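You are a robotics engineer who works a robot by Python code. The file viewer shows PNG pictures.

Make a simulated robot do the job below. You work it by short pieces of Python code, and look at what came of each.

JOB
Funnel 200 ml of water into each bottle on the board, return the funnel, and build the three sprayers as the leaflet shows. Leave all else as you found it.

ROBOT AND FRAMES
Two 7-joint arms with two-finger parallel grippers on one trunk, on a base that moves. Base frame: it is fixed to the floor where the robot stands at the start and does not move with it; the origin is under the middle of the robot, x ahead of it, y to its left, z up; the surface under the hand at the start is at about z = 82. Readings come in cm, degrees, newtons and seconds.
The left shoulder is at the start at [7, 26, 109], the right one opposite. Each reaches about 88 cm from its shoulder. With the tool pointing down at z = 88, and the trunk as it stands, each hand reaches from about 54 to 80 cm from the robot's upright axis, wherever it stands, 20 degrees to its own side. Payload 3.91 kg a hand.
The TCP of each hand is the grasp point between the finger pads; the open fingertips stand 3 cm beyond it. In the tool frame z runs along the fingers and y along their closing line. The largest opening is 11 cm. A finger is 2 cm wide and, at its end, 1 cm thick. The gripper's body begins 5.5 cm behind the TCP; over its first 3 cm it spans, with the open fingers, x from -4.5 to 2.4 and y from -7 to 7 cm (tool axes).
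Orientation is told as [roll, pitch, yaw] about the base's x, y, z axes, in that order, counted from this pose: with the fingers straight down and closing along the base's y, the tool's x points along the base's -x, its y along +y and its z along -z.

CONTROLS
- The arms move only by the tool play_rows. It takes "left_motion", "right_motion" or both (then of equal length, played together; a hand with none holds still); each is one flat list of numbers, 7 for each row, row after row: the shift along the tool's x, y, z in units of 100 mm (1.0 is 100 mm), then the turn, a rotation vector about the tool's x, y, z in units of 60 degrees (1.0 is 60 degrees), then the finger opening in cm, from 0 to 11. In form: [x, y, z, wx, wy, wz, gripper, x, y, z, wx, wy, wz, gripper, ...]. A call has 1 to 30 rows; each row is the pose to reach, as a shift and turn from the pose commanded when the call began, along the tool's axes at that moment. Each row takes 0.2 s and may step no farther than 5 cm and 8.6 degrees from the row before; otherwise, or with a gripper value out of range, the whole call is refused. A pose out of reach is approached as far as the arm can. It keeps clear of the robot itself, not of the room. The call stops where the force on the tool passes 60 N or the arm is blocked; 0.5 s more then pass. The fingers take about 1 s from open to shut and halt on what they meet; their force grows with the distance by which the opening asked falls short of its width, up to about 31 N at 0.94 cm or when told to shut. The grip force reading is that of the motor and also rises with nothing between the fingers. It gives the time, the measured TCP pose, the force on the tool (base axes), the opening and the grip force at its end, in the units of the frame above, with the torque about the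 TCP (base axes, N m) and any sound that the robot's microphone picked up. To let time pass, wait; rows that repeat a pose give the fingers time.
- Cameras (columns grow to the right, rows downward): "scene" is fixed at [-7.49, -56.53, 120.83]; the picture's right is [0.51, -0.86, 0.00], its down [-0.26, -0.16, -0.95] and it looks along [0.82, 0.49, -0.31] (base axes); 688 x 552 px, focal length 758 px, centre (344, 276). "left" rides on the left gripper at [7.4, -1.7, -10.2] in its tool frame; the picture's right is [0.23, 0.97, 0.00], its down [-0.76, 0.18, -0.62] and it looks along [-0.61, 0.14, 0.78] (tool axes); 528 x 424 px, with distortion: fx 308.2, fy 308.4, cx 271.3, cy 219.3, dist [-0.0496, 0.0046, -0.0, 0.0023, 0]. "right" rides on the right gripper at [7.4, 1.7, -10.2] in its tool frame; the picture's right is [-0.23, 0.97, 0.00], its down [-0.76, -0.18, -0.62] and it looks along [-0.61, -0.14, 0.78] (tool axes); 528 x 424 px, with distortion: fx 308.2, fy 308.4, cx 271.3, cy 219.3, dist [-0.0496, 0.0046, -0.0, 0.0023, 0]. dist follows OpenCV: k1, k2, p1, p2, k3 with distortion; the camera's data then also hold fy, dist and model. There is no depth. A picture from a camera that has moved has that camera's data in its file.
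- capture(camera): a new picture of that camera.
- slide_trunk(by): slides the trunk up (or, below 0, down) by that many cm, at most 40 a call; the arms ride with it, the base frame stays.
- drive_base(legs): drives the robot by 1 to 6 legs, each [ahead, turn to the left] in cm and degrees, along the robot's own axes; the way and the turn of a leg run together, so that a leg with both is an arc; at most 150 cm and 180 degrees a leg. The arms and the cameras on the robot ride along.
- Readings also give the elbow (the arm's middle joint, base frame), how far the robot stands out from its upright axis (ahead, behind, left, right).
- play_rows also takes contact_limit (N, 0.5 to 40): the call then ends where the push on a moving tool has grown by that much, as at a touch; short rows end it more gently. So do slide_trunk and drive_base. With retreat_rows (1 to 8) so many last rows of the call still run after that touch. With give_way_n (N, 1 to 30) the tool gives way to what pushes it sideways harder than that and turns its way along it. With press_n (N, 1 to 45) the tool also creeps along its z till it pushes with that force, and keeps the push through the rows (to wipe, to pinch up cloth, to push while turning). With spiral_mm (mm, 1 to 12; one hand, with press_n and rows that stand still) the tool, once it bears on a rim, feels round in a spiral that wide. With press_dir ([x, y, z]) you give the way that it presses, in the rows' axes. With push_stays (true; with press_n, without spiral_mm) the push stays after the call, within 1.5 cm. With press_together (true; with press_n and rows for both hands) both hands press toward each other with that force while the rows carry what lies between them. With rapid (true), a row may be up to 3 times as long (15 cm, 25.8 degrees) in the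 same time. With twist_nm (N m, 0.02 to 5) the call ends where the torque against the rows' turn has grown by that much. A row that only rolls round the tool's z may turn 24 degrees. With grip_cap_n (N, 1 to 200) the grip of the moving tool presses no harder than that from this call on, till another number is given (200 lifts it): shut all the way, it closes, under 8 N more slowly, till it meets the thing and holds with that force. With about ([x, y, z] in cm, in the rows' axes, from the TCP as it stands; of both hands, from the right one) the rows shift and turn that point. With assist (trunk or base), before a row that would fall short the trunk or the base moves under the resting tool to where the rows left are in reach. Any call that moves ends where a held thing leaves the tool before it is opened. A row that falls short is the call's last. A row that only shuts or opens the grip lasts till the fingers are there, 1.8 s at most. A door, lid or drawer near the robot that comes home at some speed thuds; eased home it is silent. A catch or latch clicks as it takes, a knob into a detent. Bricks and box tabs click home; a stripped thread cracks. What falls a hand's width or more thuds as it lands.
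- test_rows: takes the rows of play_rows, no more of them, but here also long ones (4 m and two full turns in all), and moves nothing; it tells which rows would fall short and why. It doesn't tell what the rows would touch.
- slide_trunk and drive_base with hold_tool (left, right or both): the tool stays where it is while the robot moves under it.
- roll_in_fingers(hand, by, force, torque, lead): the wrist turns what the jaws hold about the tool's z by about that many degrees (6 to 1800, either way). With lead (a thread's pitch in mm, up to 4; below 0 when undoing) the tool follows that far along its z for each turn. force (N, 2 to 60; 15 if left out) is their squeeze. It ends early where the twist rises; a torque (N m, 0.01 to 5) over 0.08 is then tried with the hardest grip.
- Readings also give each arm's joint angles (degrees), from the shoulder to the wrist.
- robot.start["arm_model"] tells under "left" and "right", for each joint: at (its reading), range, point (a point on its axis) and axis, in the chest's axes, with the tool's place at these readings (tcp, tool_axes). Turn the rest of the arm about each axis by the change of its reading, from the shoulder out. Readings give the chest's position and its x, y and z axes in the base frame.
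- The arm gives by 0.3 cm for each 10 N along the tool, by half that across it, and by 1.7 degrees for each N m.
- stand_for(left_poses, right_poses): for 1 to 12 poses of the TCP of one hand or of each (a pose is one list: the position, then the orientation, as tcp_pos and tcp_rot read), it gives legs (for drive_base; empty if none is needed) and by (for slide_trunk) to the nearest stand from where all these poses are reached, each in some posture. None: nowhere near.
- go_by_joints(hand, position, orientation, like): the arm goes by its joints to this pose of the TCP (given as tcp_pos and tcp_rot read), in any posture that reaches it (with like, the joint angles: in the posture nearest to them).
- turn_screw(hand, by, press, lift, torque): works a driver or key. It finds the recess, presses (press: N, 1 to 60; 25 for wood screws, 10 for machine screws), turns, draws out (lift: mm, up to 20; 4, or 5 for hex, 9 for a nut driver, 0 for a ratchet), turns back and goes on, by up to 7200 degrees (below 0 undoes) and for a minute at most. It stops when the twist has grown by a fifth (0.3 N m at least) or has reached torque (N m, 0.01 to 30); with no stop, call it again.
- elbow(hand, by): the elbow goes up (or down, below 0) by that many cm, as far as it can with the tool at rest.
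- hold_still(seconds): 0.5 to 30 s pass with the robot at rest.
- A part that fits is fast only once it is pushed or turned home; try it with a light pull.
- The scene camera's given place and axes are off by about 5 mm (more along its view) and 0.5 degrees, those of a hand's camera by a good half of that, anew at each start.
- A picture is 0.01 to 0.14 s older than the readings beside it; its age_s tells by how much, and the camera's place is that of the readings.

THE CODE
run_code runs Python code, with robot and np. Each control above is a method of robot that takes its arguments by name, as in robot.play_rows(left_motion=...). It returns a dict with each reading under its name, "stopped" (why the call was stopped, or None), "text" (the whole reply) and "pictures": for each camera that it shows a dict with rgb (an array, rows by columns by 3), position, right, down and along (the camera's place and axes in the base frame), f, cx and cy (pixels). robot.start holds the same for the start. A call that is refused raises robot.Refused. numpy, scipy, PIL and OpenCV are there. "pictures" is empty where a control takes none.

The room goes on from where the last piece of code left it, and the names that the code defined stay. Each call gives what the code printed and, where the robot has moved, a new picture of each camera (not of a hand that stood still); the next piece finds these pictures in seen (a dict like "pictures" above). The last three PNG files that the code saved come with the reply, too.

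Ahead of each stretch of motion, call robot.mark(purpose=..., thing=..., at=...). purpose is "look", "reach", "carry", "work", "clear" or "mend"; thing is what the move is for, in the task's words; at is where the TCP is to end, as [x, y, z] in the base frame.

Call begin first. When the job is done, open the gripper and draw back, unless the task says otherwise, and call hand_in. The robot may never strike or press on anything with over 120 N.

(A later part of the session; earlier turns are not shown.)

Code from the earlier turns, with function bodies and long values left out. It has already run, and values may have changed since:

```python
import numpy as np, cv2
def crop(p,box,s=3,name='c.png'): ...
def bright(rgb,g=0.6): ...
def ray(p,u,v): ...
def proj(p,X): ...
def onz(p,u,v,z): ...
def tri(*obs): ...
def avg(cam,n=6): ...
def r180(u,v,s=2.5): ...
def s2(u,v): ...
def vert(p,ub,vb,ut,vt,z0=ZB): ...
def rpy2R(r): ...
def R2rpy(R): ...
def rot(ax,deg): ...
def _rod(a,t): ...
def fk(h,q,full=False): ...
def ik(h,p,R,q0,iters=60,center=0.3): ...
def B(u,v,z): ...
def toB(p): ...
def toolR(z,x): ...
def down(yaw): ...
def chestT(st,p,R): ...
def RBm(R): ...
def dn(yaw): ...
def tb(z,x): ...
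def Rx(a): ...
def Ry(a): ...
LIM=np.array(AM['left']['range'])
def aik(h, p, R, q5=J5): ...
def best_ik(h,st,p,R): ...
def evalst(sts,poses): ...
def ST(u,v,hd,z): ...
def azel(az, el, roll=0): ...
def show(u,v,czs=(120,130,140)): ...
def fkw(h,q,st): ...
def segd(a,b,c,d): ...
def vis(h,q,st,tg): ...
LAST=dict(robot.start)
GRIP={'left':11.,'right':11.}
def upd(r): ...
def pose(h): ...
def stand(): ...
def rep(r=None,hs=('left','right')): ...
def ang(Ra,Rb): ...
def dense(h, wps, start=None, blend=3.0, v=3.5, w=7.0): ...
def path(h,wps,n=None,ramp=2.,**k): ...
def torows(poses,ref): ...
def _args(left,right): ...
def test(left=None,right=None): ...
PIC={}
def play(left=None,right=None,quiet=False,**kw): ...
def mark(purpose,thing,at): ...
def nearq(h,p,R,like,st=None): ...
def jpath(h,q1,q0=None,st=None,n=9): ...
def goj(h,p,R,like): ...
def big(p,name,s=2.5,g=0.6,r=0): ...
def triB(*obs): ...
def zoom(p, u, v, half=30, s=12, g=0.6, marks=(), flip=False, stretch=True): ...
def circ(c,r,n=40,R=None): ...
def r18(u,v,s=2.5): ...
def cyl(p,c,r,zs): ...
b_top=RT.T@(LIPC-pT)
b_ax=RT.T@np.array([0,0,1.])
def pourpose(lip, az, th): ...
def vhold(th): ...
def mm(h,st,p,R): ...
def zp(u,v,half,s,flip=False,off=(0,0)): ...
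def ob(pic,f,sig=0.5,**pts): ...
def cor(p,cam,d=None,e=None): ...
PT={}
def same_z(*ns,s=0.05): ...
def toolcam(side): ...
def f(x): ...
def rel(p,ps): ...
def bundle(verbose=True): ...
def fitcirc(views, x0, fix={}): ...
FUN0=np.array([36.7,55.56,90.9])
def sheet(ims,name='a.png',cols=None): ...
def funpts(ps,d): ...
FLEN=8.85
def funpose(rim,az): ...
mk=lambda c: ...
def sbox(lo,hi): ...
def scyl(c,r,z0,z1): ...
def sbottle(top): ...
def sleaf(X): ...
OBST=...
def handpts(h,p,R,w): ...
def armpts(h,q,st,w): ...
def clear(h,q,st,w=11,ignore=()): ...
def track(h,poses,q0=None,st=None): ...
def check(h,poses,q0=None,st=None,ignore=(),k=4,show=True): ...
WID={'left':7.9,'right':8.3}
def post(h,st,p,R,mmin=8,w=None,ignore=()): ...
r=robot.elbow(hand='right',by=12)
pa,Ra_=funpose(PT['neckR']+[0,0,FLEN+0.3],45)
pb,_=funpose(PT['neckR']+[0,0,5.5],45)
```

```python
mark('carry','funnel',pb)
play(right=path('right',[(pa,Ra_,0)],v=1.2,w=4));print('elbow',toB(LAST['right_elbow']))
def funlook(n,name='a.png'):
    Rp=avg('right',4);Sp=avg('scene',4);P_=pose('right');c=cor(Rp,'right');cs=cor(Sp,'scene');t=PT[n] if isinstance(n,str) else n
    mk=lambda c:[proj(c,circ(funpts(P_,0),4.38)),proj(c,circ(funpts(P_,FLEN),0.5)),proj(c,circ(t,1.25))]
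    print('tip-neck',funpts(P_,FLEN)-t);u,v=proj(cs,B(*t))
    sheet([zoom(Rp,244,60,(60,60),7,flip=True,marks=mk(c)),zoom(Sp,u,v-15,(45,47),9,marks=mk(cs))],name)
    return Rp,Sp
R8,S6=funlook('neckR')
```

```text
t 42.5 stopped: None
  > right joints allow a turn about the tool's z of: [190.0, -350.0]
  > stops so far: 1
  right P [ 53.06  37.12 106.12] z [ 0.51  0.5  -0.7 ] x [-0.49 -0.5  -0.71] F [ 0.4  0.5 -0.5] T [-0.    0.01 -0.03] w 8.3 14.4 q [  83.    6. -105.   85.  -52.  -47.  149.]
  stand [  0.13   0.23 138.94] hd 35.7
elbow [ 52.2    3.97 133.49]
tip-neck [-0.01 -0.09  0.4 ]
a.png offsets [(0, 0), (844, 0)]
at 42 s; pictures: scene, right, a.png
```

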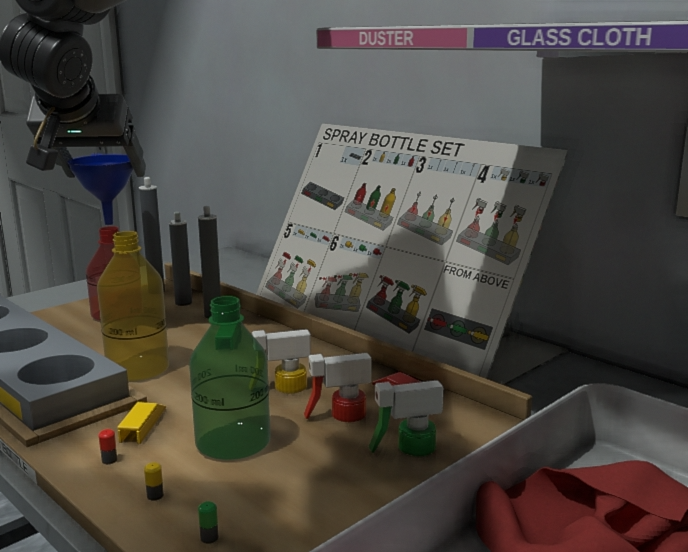

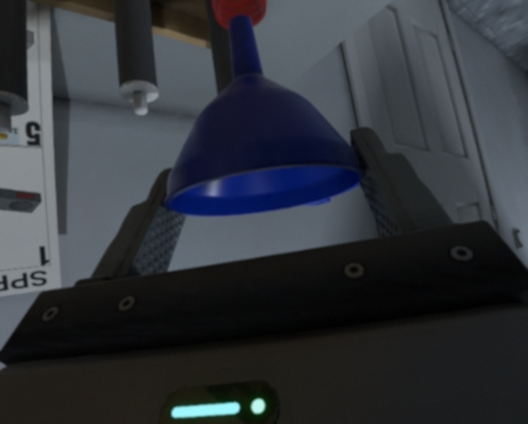

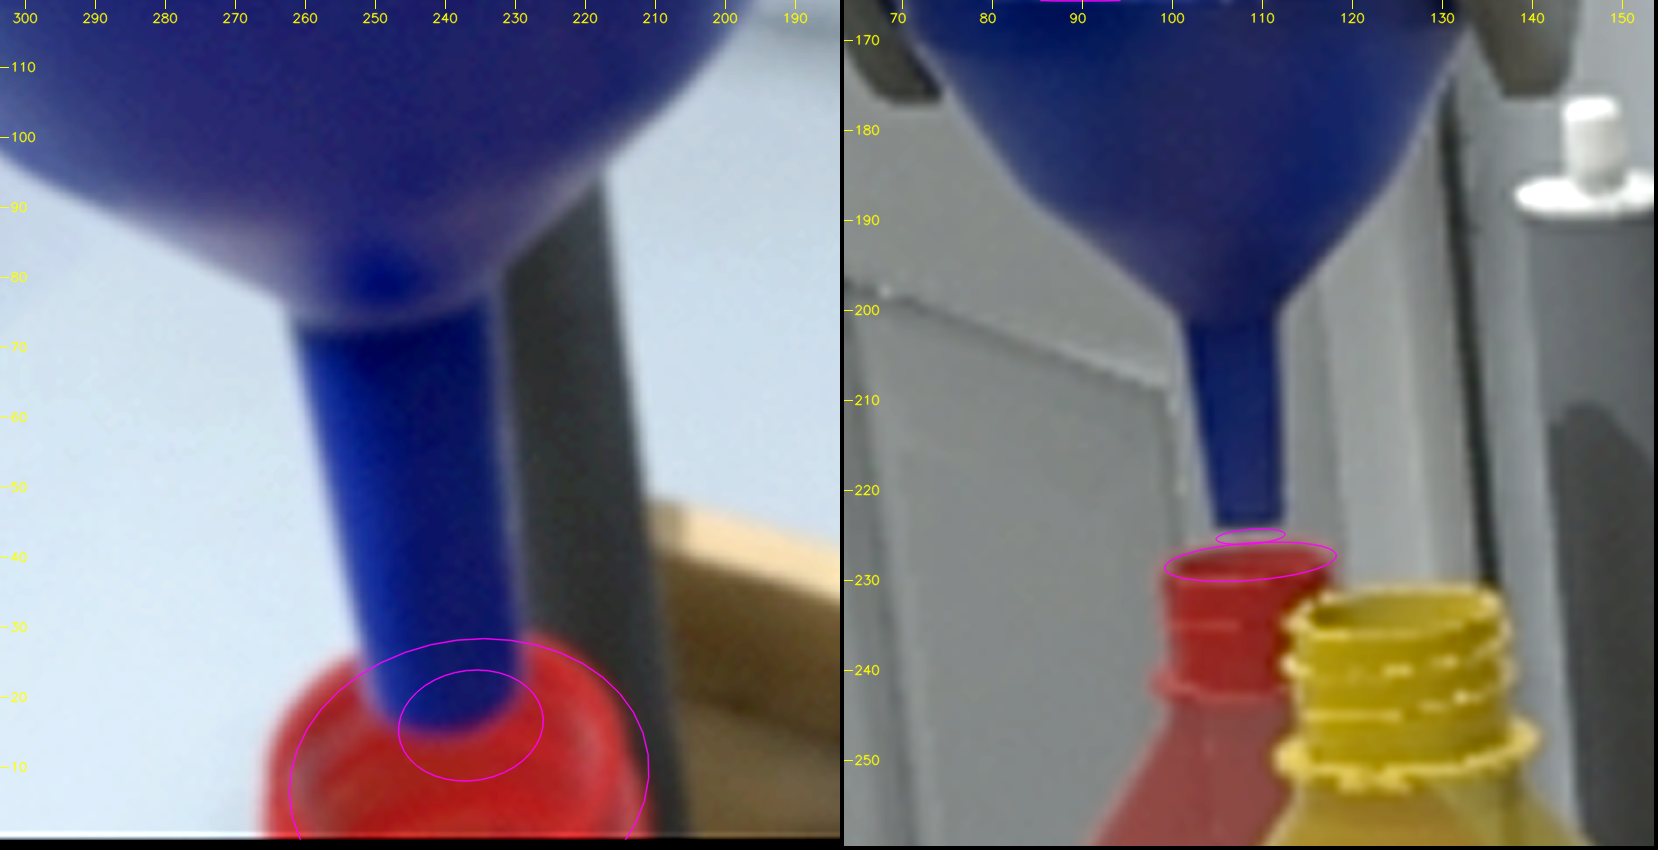

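```python
BS=np.linspace(0.6,26,27);BRr=np.interp(BS,[0,1.8,2.2,4.2,5.8,7.5,9.8,28.5],[1.35,1.4,1.6,2.6,2.35,3.55,4.15,4.15])
def botsph(ps): return toB(ps[0]+(b_top[None]-BS[:,None]*b_ax[None])@ps[1].T)
def lipof(ps):
    ax=ps[1]@b_ax;dn_=np.array([0,0,-1.])+ax*ax[2];return toB(ps[0]+ps[1]@b_top+1.25*dn_/np.linalg.norm(dn_)),np.degrees(np.arccos(ax[2]))
def twoclear(PL,PR,st=None,qL=None,qR=None):
    st=st or stand();n=max(len(PL),len(PR));PL=PL+[PL[-1]]*(n-len(PL));PR=PR+[PR[-1]]*(n-len(PR))
    QL=track('left',PL,qL,st);QR=track('right',PR,qR,st);best={}
    for i in range(n):
        XL,rL,nL=armpts('left',QL[i],st,WID['left']);XR,rR,nR=armpts('right',QR[i],st,WID['right'])
        XL=np.vstack([XL,botsph(PL[i])]);rL=np.r_[rL,BRr];nL=nL+['water']*len(BS)
        f=toB(circ(funpts(PR[i],0),4.4,24));XR=np.vstack([XR,f]);rR=np.r_[rR,np.zeros(24)];nR=nR+['funnel']*24
        D=np.linalg.norm(XL[:,None]-XR[None],axis=2)-rL[:,None]-rR[None]
        for a in set(nL):
            ia=[j for j,x in enumerate(nL) if x==a];d=D[ia].min(0)
            for b_ in set(nR):
                v=min(d[j] for j,x in enumerate(nR) if x==b_)
                if v<best.get((a,b_),(99,))[0]: best[(a,b_)]=(v,i)
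        for k,fo in OBST.items():
            v=(fo(botsph(PL[i]))-BRr).min()
            if v<best.get(('water',k),(99,))[0]: best[('water',k)]=(v,i)
    print(' pair:',', '.join('%s/%s %.1f@%d'%(*kk,*v) for kk,v in sorted(best.items(),key=lambda a:a[1][0])[:6]))
def pp(n,laz,th,back,up):
    tl=np.array([np.cos(np.radians(laz+90)),np.sin(np.radians(laz+90)),0]);return pourpose(PT[n]+[0,0,5.5+up]+back*tl,laz,th)
PR=path('right',[(pb-[0,0,0.05],Ra_,0)],v=0.8)
PL=path('left',[(*pp('neckR',12,50,13,12),0),(*pp('neckR',12,72,2.2,4.2),0,0.7)],v=3,w=5.5,ramp=3,blend=5)
PL2=PL+path('left',[(*pp('neckR',12,79,1.8,2.8),0),(*pp('neckR',12,86,1.8,2.4),0)],start=PL[-1][:2],w=3)
check('left',PL2);check('right',PR);twoclear(PL2,PR);test(left=PL2,right=PR)
```

```text
check left 24 rows margin 30 jump 6 end q [  61.   24. -117.   68.   50.  -27.   -9.] elbow [  8.  54. 120.] | w6/rack 8.0@16, body/rack 9.3@16, body/botR 10.0@16, body/stand 10.1@16
 check right 7 rows margin 23 jump 2 end q [  81.    5. -111.   81.  -45.  -47.  147.] elbow [ 52.   5. 132.] | finger/botR 3.9@6, finger/tube2 4.3@6, elbow/shelf 5.4@5, finger/tube1 6.6@6
 pair: water/funnel 1.3@20, water/finger 1.5@20, water/body 2.6@15, water/w7 6.2@17, body/finger 7.0@16, water/tube1 7.3@20
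test(24 rows): every row is in reach
at 42 s; pictures: scene
```

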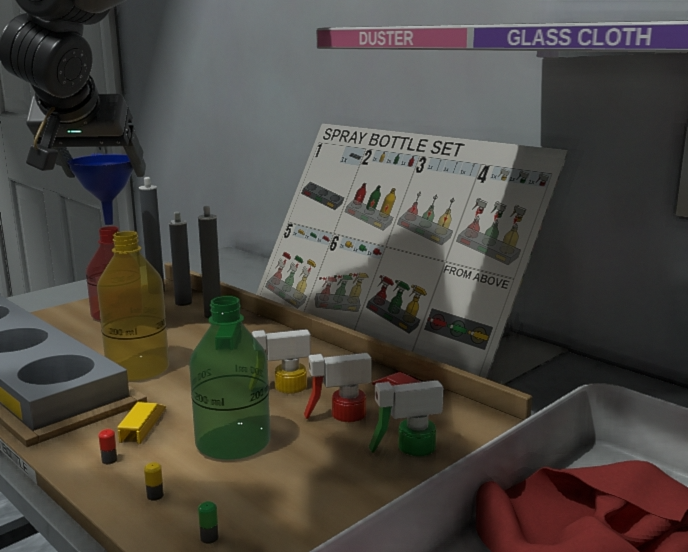

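```python
PL=path('left',[(*pp('neckR',12,45,13,13),0),(*pp('neckR',12,62,2.6,5.6),0,0.6)],v=3,w=5,ramp=3,blend=5)
check('left',PL);twoclear(PL,PR)
mark('carry','water bottle to the funnel in the red bottle',pp('neckR',12,62,2.6,5.6)[0])
play(left=PL,right=PR);print('elbow',toB(LAST['right_elbow']),'lip',lipof(pose('left')))
def pourlook(n,name='a.png',k=4):
    Rp=avg('right',k);Sp=avg('scene',k);P_=pose('right');Lp=pose('left');c=cor(Rp,'right');cs=cor(Sp,'scene');t=PT[n]
    Rm=toolR(Lp[1]@b_ax,[1,0,0]);m=circ(toB(Lp[0]+Lp[1]@b_top),1.3,R=Rm)
    mk=lambda c:[proj(c,m)];u,v=proj(cs,B(*t))
    sheet([zoom(Rp,280,150,(140,150),3,flip=True,marks=mk(c)),zoom(Sp,u,v-5,(80,125),4,marks=mk(cs))],name)
    return Rp,Sp
R9,S7=pourlook('neckR')
```

```text
check left 17 rows margin 36 jump 5 end q [  56.   22. -111.   64.   47.  -22.   14.] elbow [  8.  52. 118.] | w6/rack 7.1@16, cam/stand 8.2@16, body/rack 8.2@16, body/botR 8.9@16
 pair: water/body 2.3@16, water/finger 2.7@16, water/funnel 2.8@16, body/finger 5.9@16, water/w7 6.3@16, body/funnel 7.5@16
t 46.9 stopped: None
  > left joints allow a turn about the tool's z of: [210.0, -250.0]
  > right joints allow a turn about the tool's z of: [180.0, -350.0]
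  > stops so far: 1
  left P [ 49.93  54.47 101.26] z [ 0.96  0.28 -0.04] x [-0.27  0.84 -0.47] F [ 0.1  0.3 -9.9] T [-0.29 -0.1   0.  ] w 7.89 23.0 q [  56.   23. -108.   64.   46.  -21.   12.]
  right P [ 53.15  37.36 102.26] z [ 0.5   0.49 -0.71] x [-0.5  -0.5  -0.71] F [ 0.1 -0.1 -0.5] T [-0.02 -0.01  0.03] w 8.3 14.7 q [  80.    5. -108.   81.  -46.  -47.  145.]
  stand [  0.09   0.17 138.73] hd 35.7
elbow [ 51.38   4.41 131.53] lip (array([ 53.03,  40.6 , 107.56]), np.float64(61.7515623689438))
a.png offsets [(0, 0), (844, 0)]
at 47 s; pictures: scene, right, left, a.png
```

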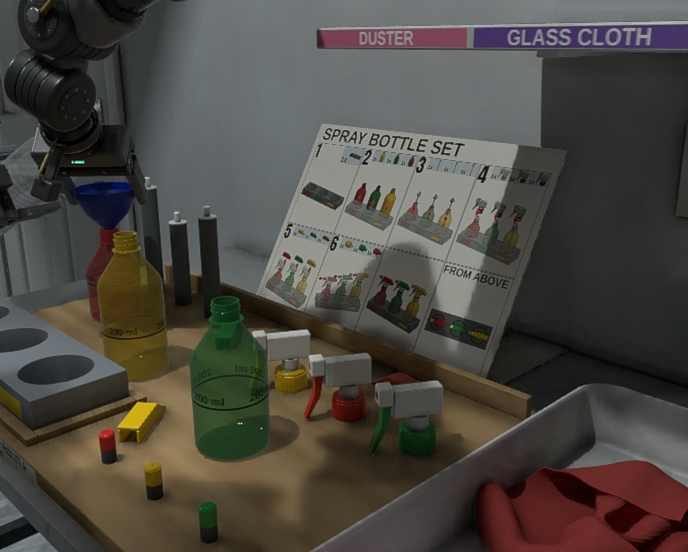

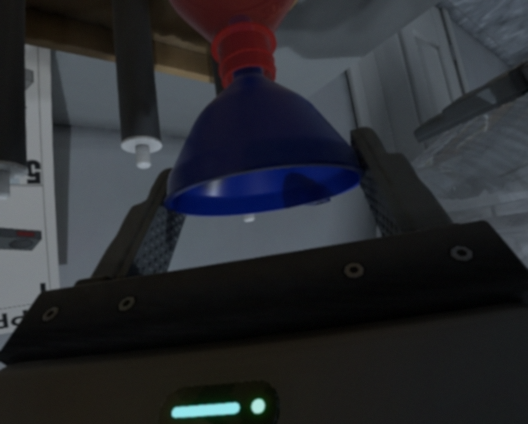

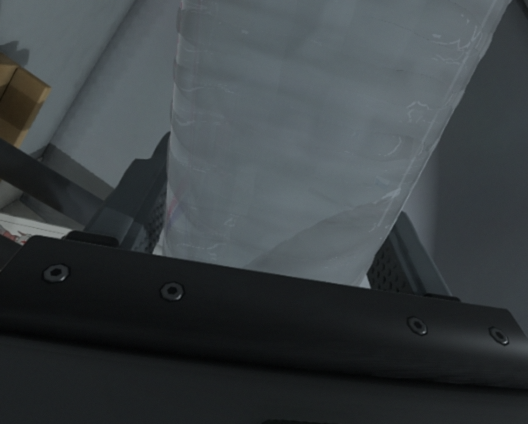

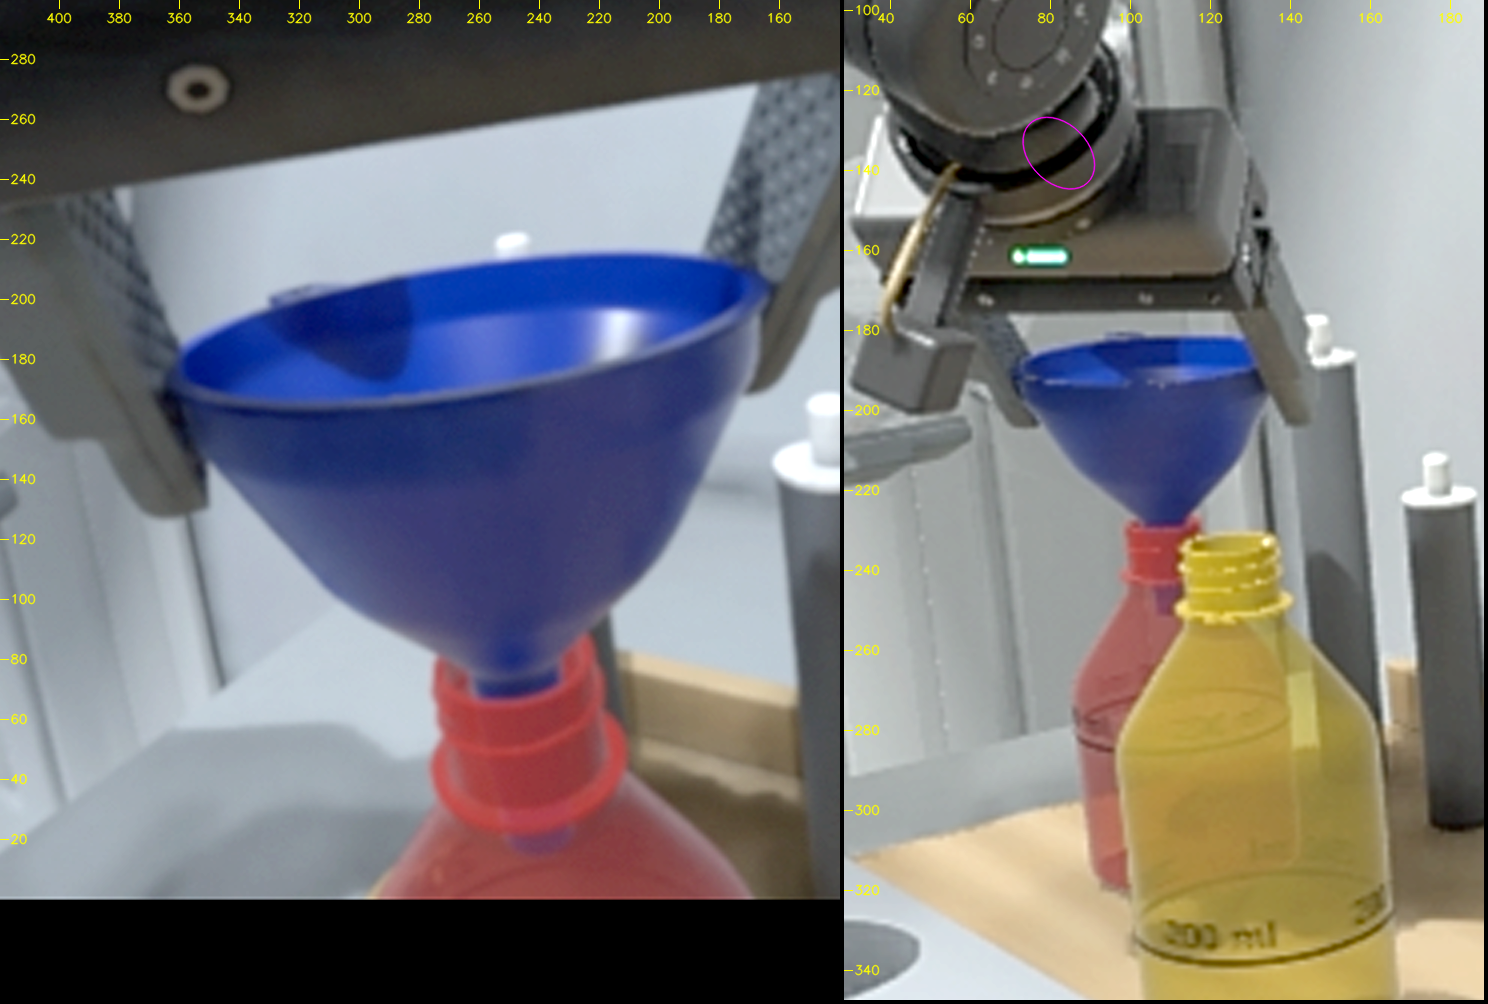

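```python
mark('work','pour water into the red bottle',pp('neckR',12,82,1.8,2.6)[0])
def weigh(s=1.5):
    r=robot.hold_still(seconds=s);upd(r);return r
r=weigh(2);print(r['text'])
play(left=path('left',[(*pp('neckR',12,75,2.0,3.2),0)],v=1.5,w=3));print(lipof(pose('left')))
r=weigh(1.5);print([l for l in r['text'].split('\n') if 'force' in l or 'torque' in l or 'sound' in l])
R9,S7=pourlook('neckR')
```

```text
clock: 48.9
left_tcp_pos: [62.18, 39.92, 101.25]
left_tcp_rot: [87.4, -28.0, -87.0]
left_contact_force: [-0.7, -0.7, -9.5]
left_mean force: [-0.01, -0.03, -9.13]
left_ft_torque: [-0.29, -0.01, 0.01]
left_width: 7.89
left_gripper_force: 22.4
left_joint angles: [55.5, 23.1, -108.4, 64.3, 46.1, -21.3, 12.2]
left_elbow: [19.64, 48.43, 117.42]
right_tcp_pos: [60.94, 22.54, 102.25]
right_tcp_rot: [-0.5, -44.9, 30.4]
right_contact_force: [-0.3, -0.2, -0.4]
right_mean force: [0.07, -0.01, -0.15]
right_ft_torque: [0.02, 0.01, 0.03]
right_width: 8.3
right_gripper_force: 15.0
right_joint angles: [80.2, 5.3, -108.2, 80.9, -46.0, -46.8, 145.3]
right_elbow: [50.8, -8.86, 131.53]
trunk travel left (down, up): [-89.8, 4.2]
robot x, y, heading: [0.17, 0.0, 20.9]
stands out: [76.4, 28.4, 46.2, 33.7]
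chest position: [0.14, 0.14, 138.73]
chest axes: [[0.934, 0.3574, -0.0014], [-0.3574, 0.934, -0.0004], [0.0012, 0.0009, 1.0]]
stops so far: 1
t 50.5 stopped: None
  > left joints allow a turn about the tool's z of: [190.0, -260.0]
  > stops so far: 1
  left P [ 50.09  54.64 102.16] z [ 0.96  0.29 -0.02] x [-0.29  0.92 -0.26] F [-0.2 -0.1 -8.8] T [-0.23 -0.11 -0.03] w 7.9 22.9 q [  57.   23. -112.   65.   48.  -23.    1.]
  stand [  0.11   0.16 138.73] hd 35.7
(array([ 53.39,  39.73, 105.09]), np.float64(74.79777958018613))
['left_contact_force: [0.7, -0.3, -9.0]', 'left_mean force: [-0.19, -0.09, -9.06]', 'left_ft_torque: [-0.29, -0.02, 0.03]', 'left_gripper_force: 23.1', 'right_contact_force: [-0.1, 0.2, -0.4]', 'right_mean force: [0.19, -0.02, -0.03]', 'right_ft_torque: [-0.01, -0.02, -0.01]', 'right_gripper_force: 14.6']
a.png offsets [(0, 0), (844, 0)]
at 52 s; pictures: scene, left, a.png
```

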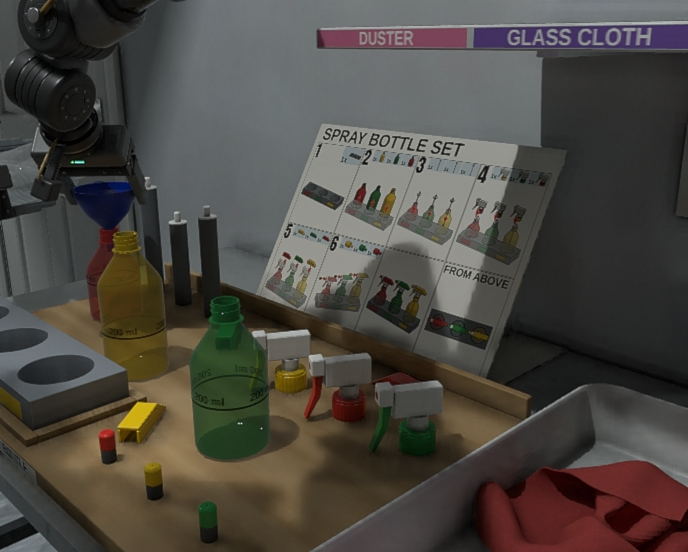

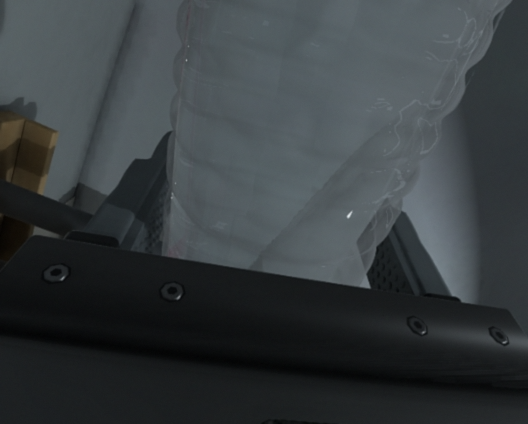

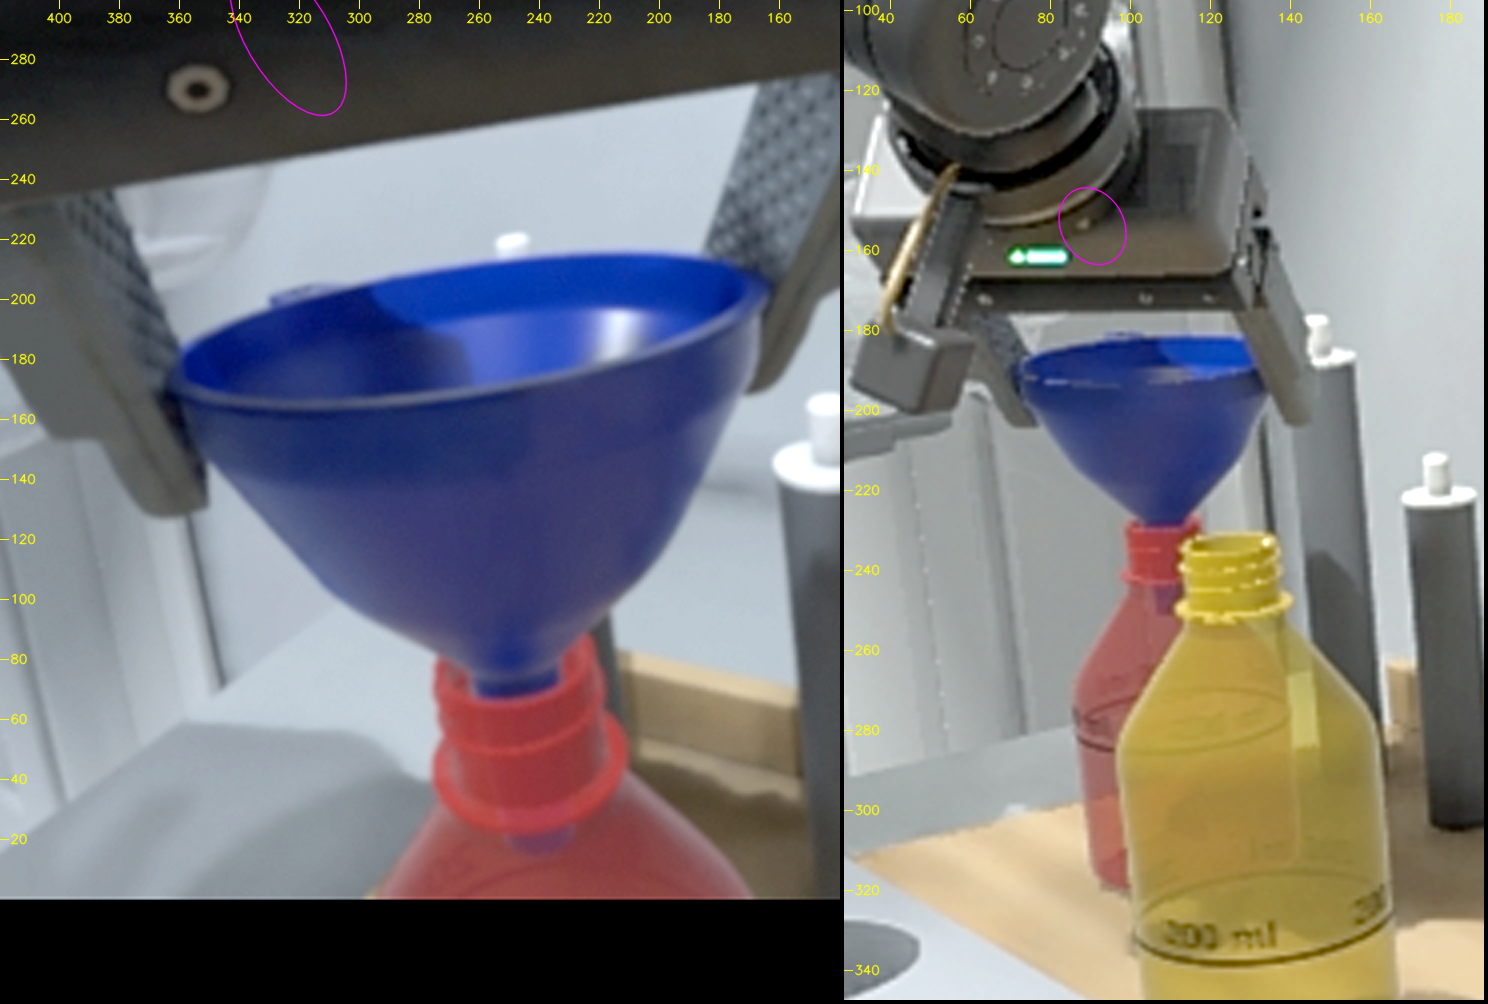

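```python
CMD={}
_play0=play
def play(left=None,right=None,quiet=False,cmd=False,**kw):
    d,n=_args(left,right);ref={h:(CMD[h] if cmd and h in CMD else pose(h)) for h in d};m=int(np.ceil(n/30));sz=int(np.ceil(n/m))
    for i in range(0,n,sz):
        r=robot.play_rows(**{h+'_motion':torows(d[h][i:i+sz],ref[h]) for h in d},**kw);upd(r)
        for h in d: ref[h]=d[h][i:i+sz][-1][:2];GRIP[h]=d[h][i:i+sz][-1][2];CMD[h]=ref[h]
        PIC.update(r.get('pictures',{}))
        if r['stopped']:
            for h in d: CMD.pop(h,None)
            break
        if i+sz<n and 'leant' in r['text']: print('LEANT');break
    if not quiet: rep(r,tuple(d))
    return r
def lipup(th): return float(np.interp(th,[62,75,80,86,92],[5.6,3.2,2.7,2.3,2.1]))
def lipback(th): return float(np.interp(th,[62,75,80],[2.6,2.0,1.9]))
def tiltpose(n,laz,th):
    p,R=pp(n,laz,th,lipback(th),lipup(th));return (B(*p),R,0.)
CMD['left']=tiltpose('neckR',12,75)[:2];TILT=75.
def tilt(n,laz,to,rows,hold=0):
    global TILT
    P=[tiltpose(n,laz,t) for t in np.linspace(TILT,to,rows+1)[1:]];P+=[P[-1]]*hold;TILT=to
    return play(left=P,cmd=True,quiet=True)
Sref=avg('scene',16);Rref=avg('right',8)
r=tilt('neckR',12,81,8,3);rep(r,('left',));print(lipof(pose('left')))
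def diffim(p,ref,gain=4):
    q=dict(p);q['rgb']=np.clip(128+gain*(p['rgb'].astype(float)-ref['rgb']),0,255).astype(np.uint8);return q
def wlook(n,k=1):
    Rp=avg('right',k);Sp=avg('scene',k);u,v=proj(cor(Sp,'scene'),B(*PT[n]));v+=55 if n=='neckR' else 80;hh=(45,55) if n=='neckR' else (50,80);s=7 if n=='neckR' else 5
    sheet([zoom(Rp,270,140,(110,140),3,flip=True),zoom(Sp,u+5,v,hh,s),zoom(diffim(Sp,Sref),u+5,v,hh,s,g=1,stretch=False)]);return Rp,Sp
_=wlook('neckR')
```

```text
t 54.4 stopped: None
  > left joints allow a turn about the tool's z of: [190.0, -260.0]
  > stops so far: 1
  left P [ 49.99  54.76 103.06] z [ 0.96  0.29 -0.01] x [-0.29  0.94 -0.15] F [-0.1  0.4 -8.9] T [-0.2  -0.06  0.02] w 7.9 22.7 q [  59.   24. -113.   66.   48.  -24.   -5.]
  stand [  0.1    0.16 138.73] hd 35.7
(array([ 53.34,  39.62, 104.29]), np.float64(81.12504720757866))
a.png offsets [(0, 0), (664, 0), (1298, 0)]
at 55 s; pictures: scene, left, a.png
```

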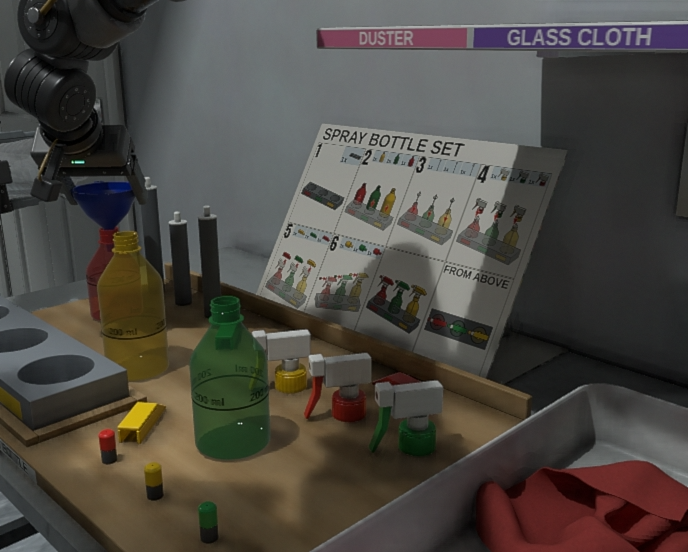

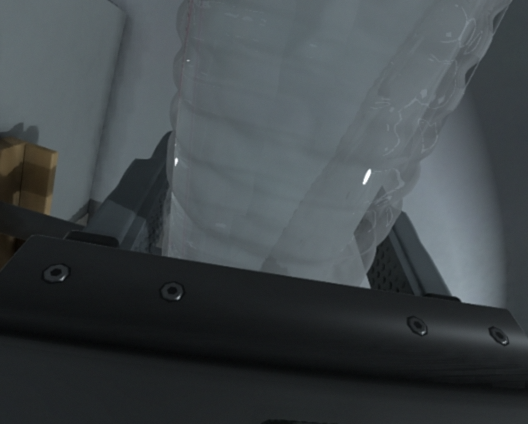

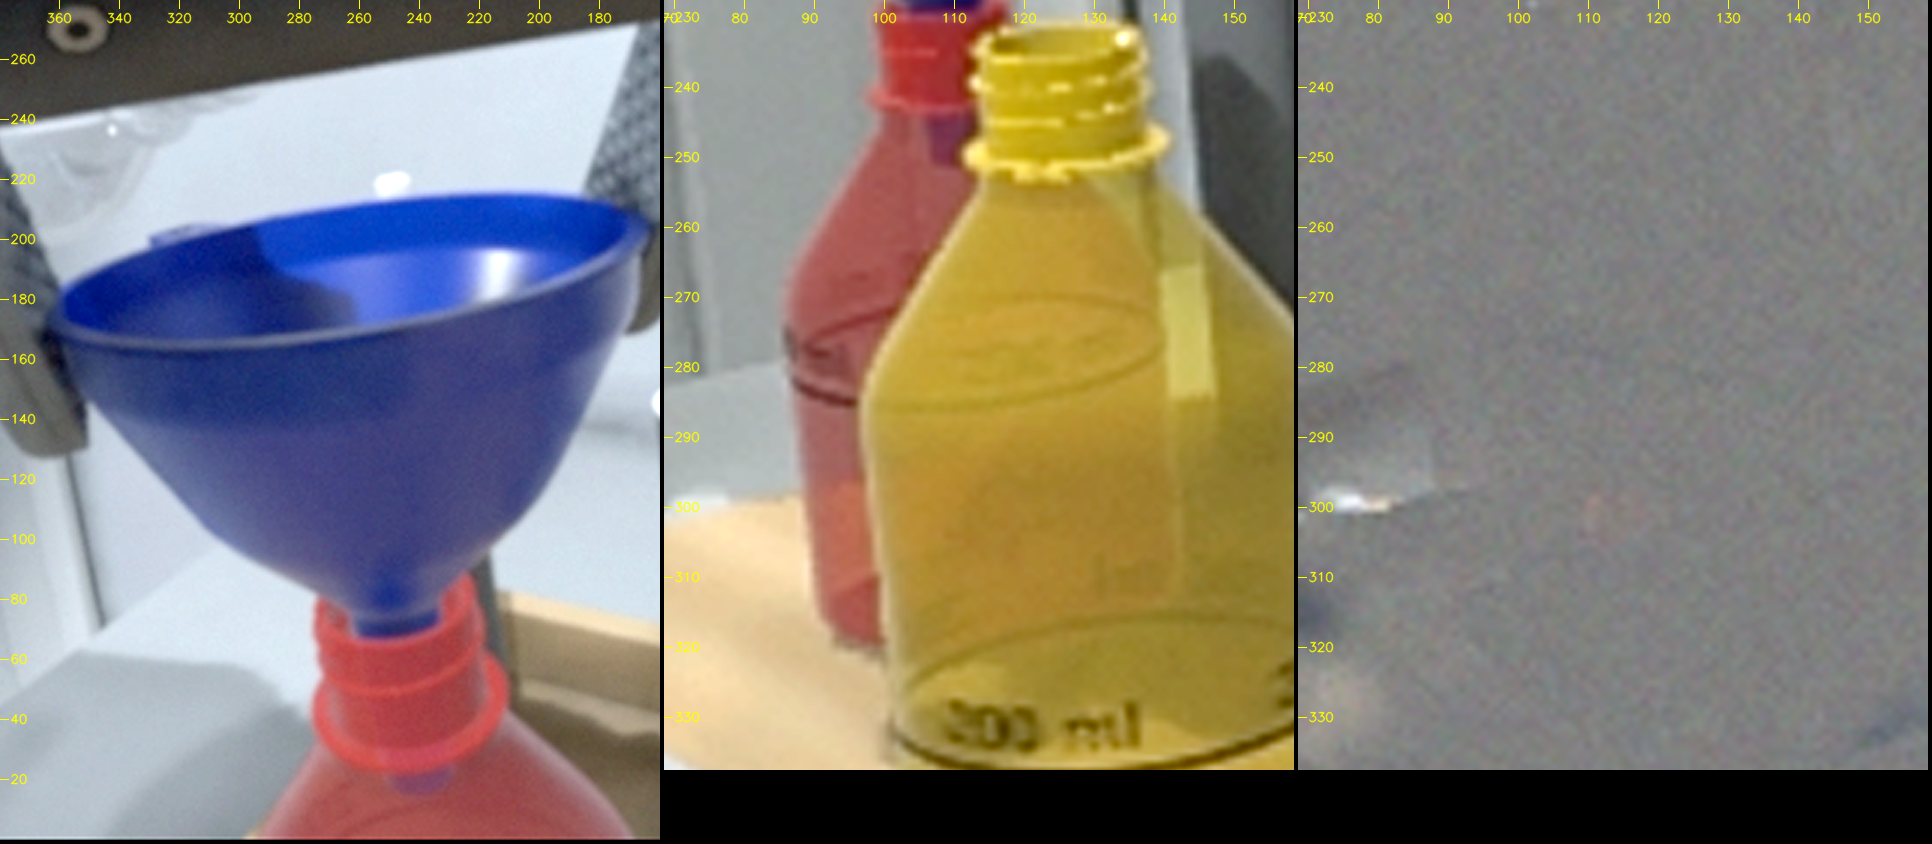

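```python
r=tilt('neckR',12,83.5,4,3);rep(r,('left',));print(r.get('left_mean force'),r.get('right_mean force'))
_=wlook('neckR')
```

```text
t 56.4 stopped: None
  > left joints allow a turn about the tool's z of: [180.0, -270.0]
  > stops so far: 1
  left P [ 50.08  54.85 103.67] z [ 0.96  0.29 -0.01] x [-0.29  0.95 -0.11] F [ 0.5  0.3 -9.5] T [-0.16 -0.04 -0.02] w 7.9 22.8 q [  60.   24. -114.   67.   49.  -25.   -8.]
  stand [  0.1    0.16 138.73] hd 35.7
[0.19, 0.16, -8.84] [0.4, -0.31, -0.25]
a.png offsets [(0, 0), (664, 0), (1298, 0)]
at 57 s; pictures: scene, left, a.png
```

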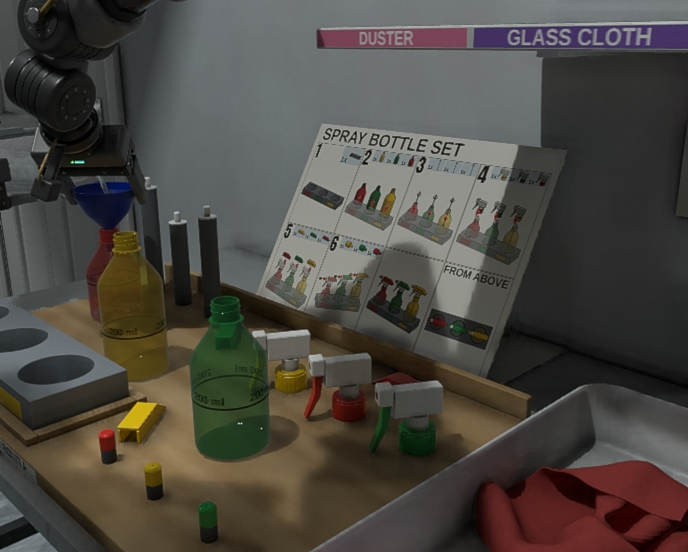

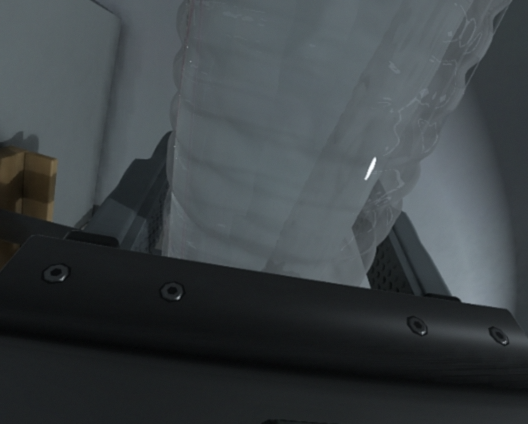

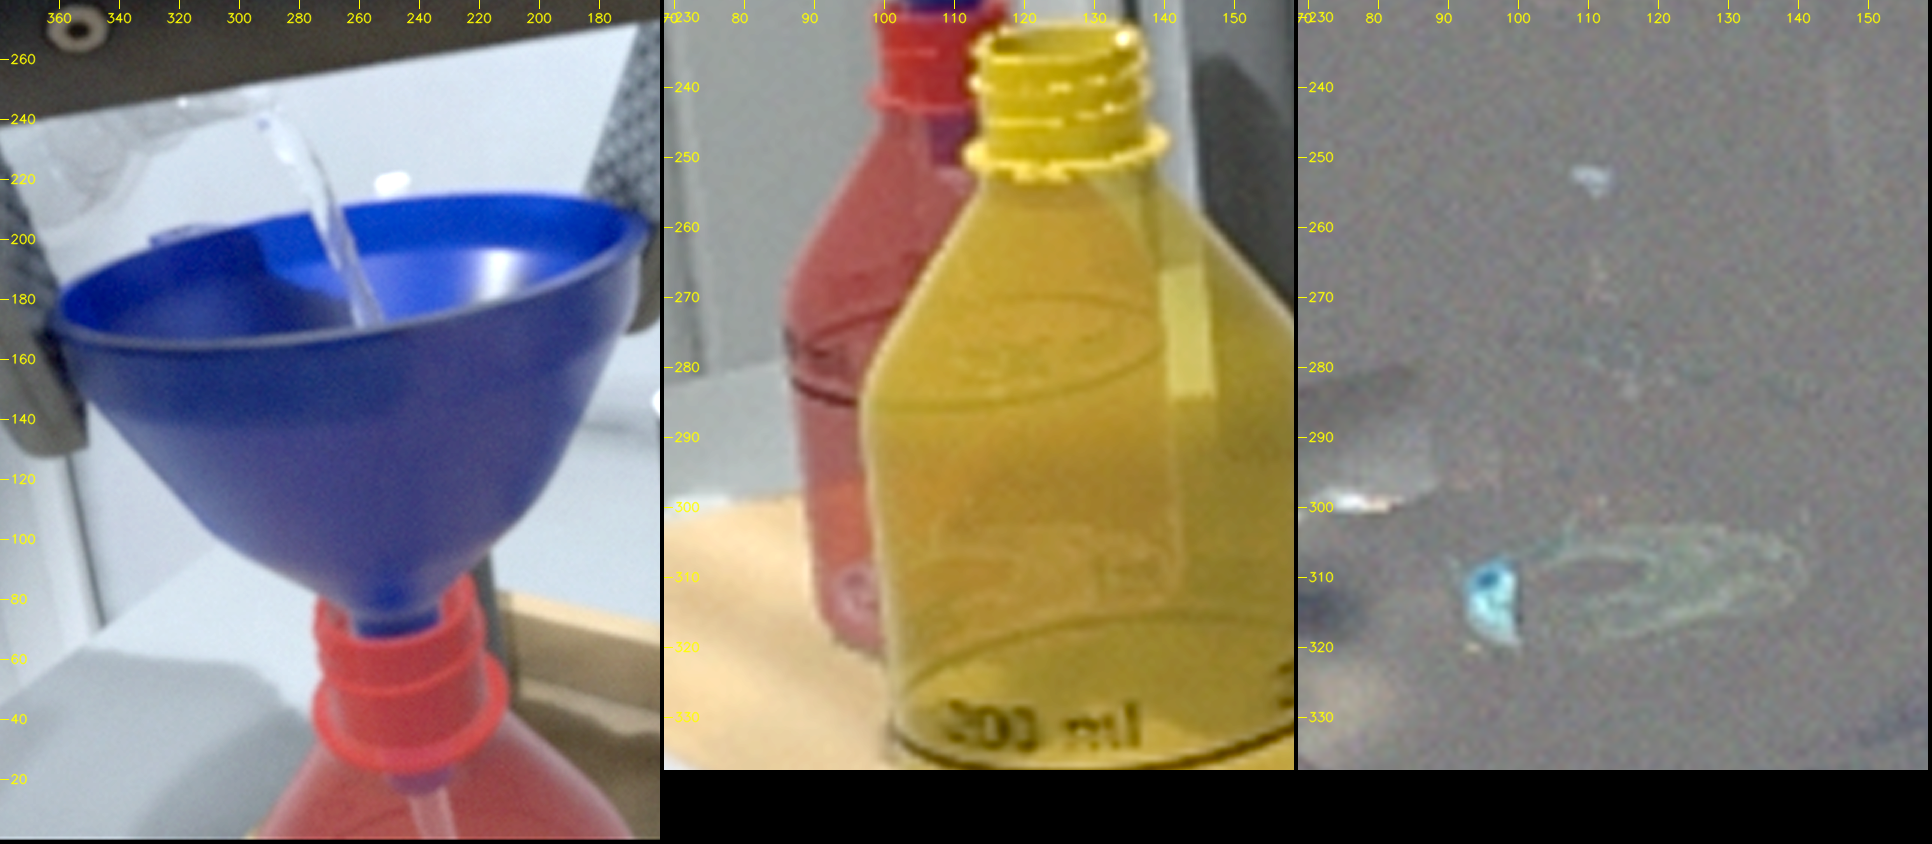

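```python
r=tilt('neckR',12,85,6,4);print(r['clock'],r.get('left_mean force'),r.get('right_mean force'))
_=wlook('neckR')
```

```text
61.8 [-0.19, 0.2, -8.24] [0.09, -0.06, 0.0]
a.png offsets [(0, 0), (664, 0), (1298, 0)]
at 62 s; pictures: scene, a.png
```

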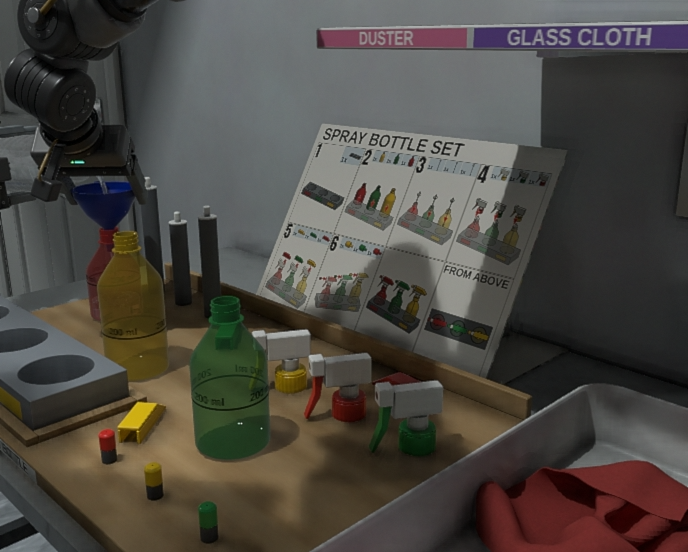

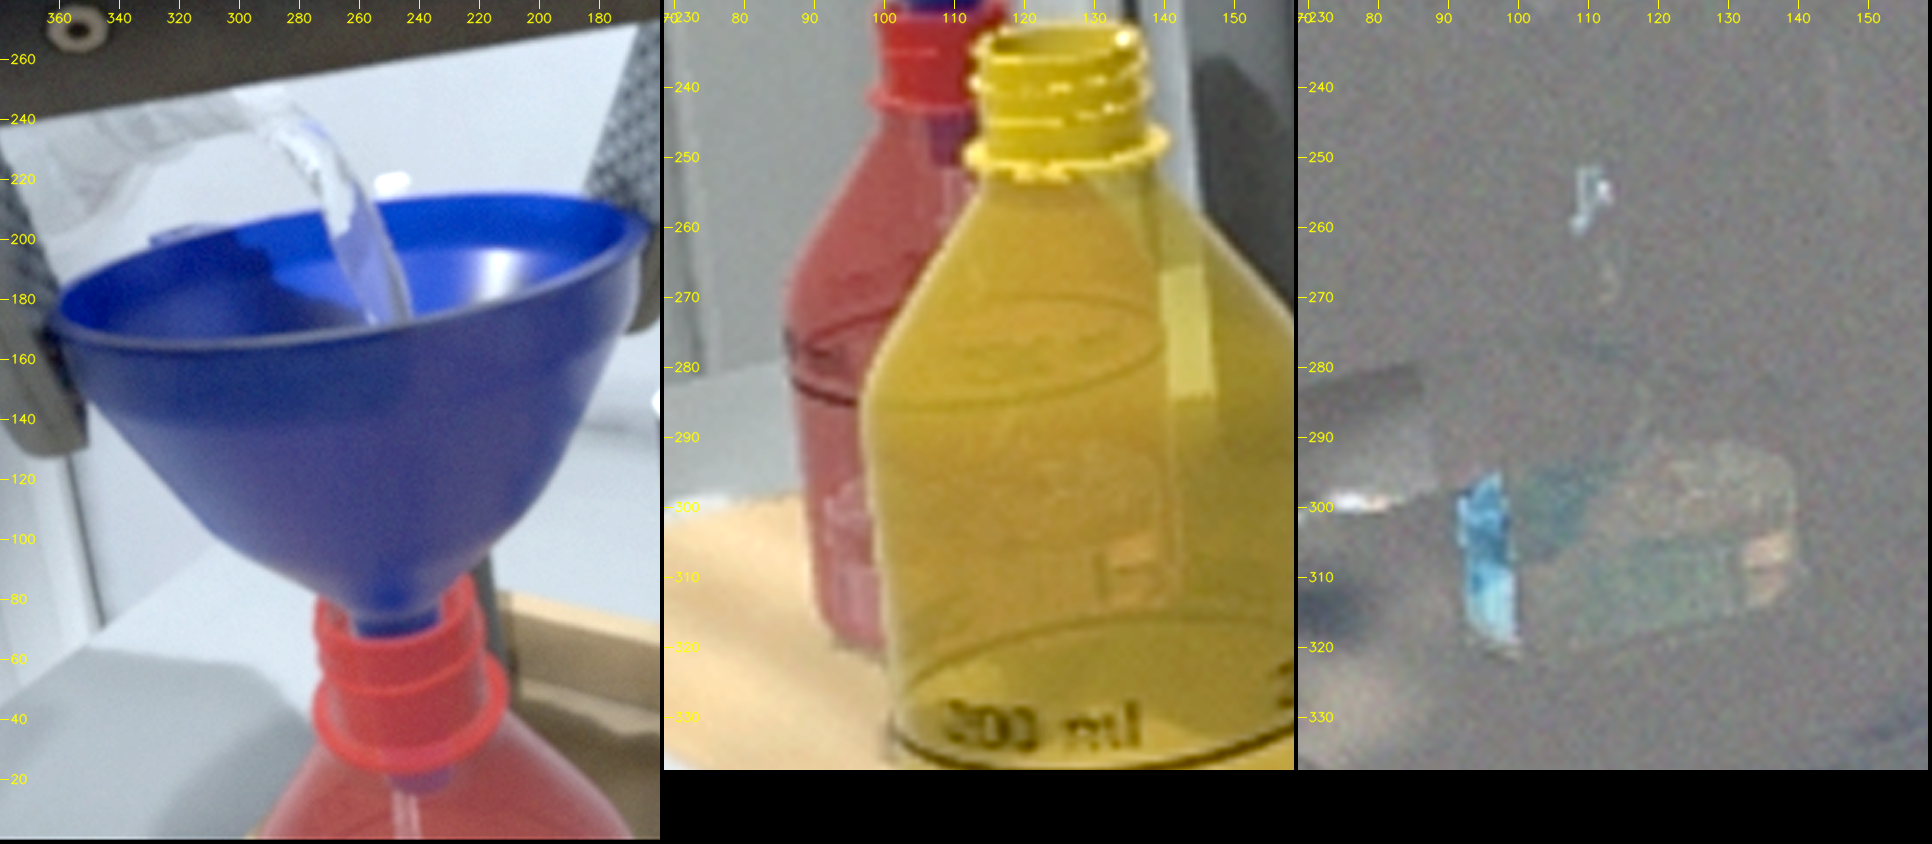

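```python
r=weigh(1.0);print(r['clock'],r.get('left_mean force'),r.get('right_mean force'))
_=wlook('neckR')
```

```text
66.1 [0.13, -0.08, -7.98] [0.21, -0.07, -0.06]
a.png offsets [(0, 0), (664, 0), (1298, 0)]
at 67 s; pictures: scene, a.png
```

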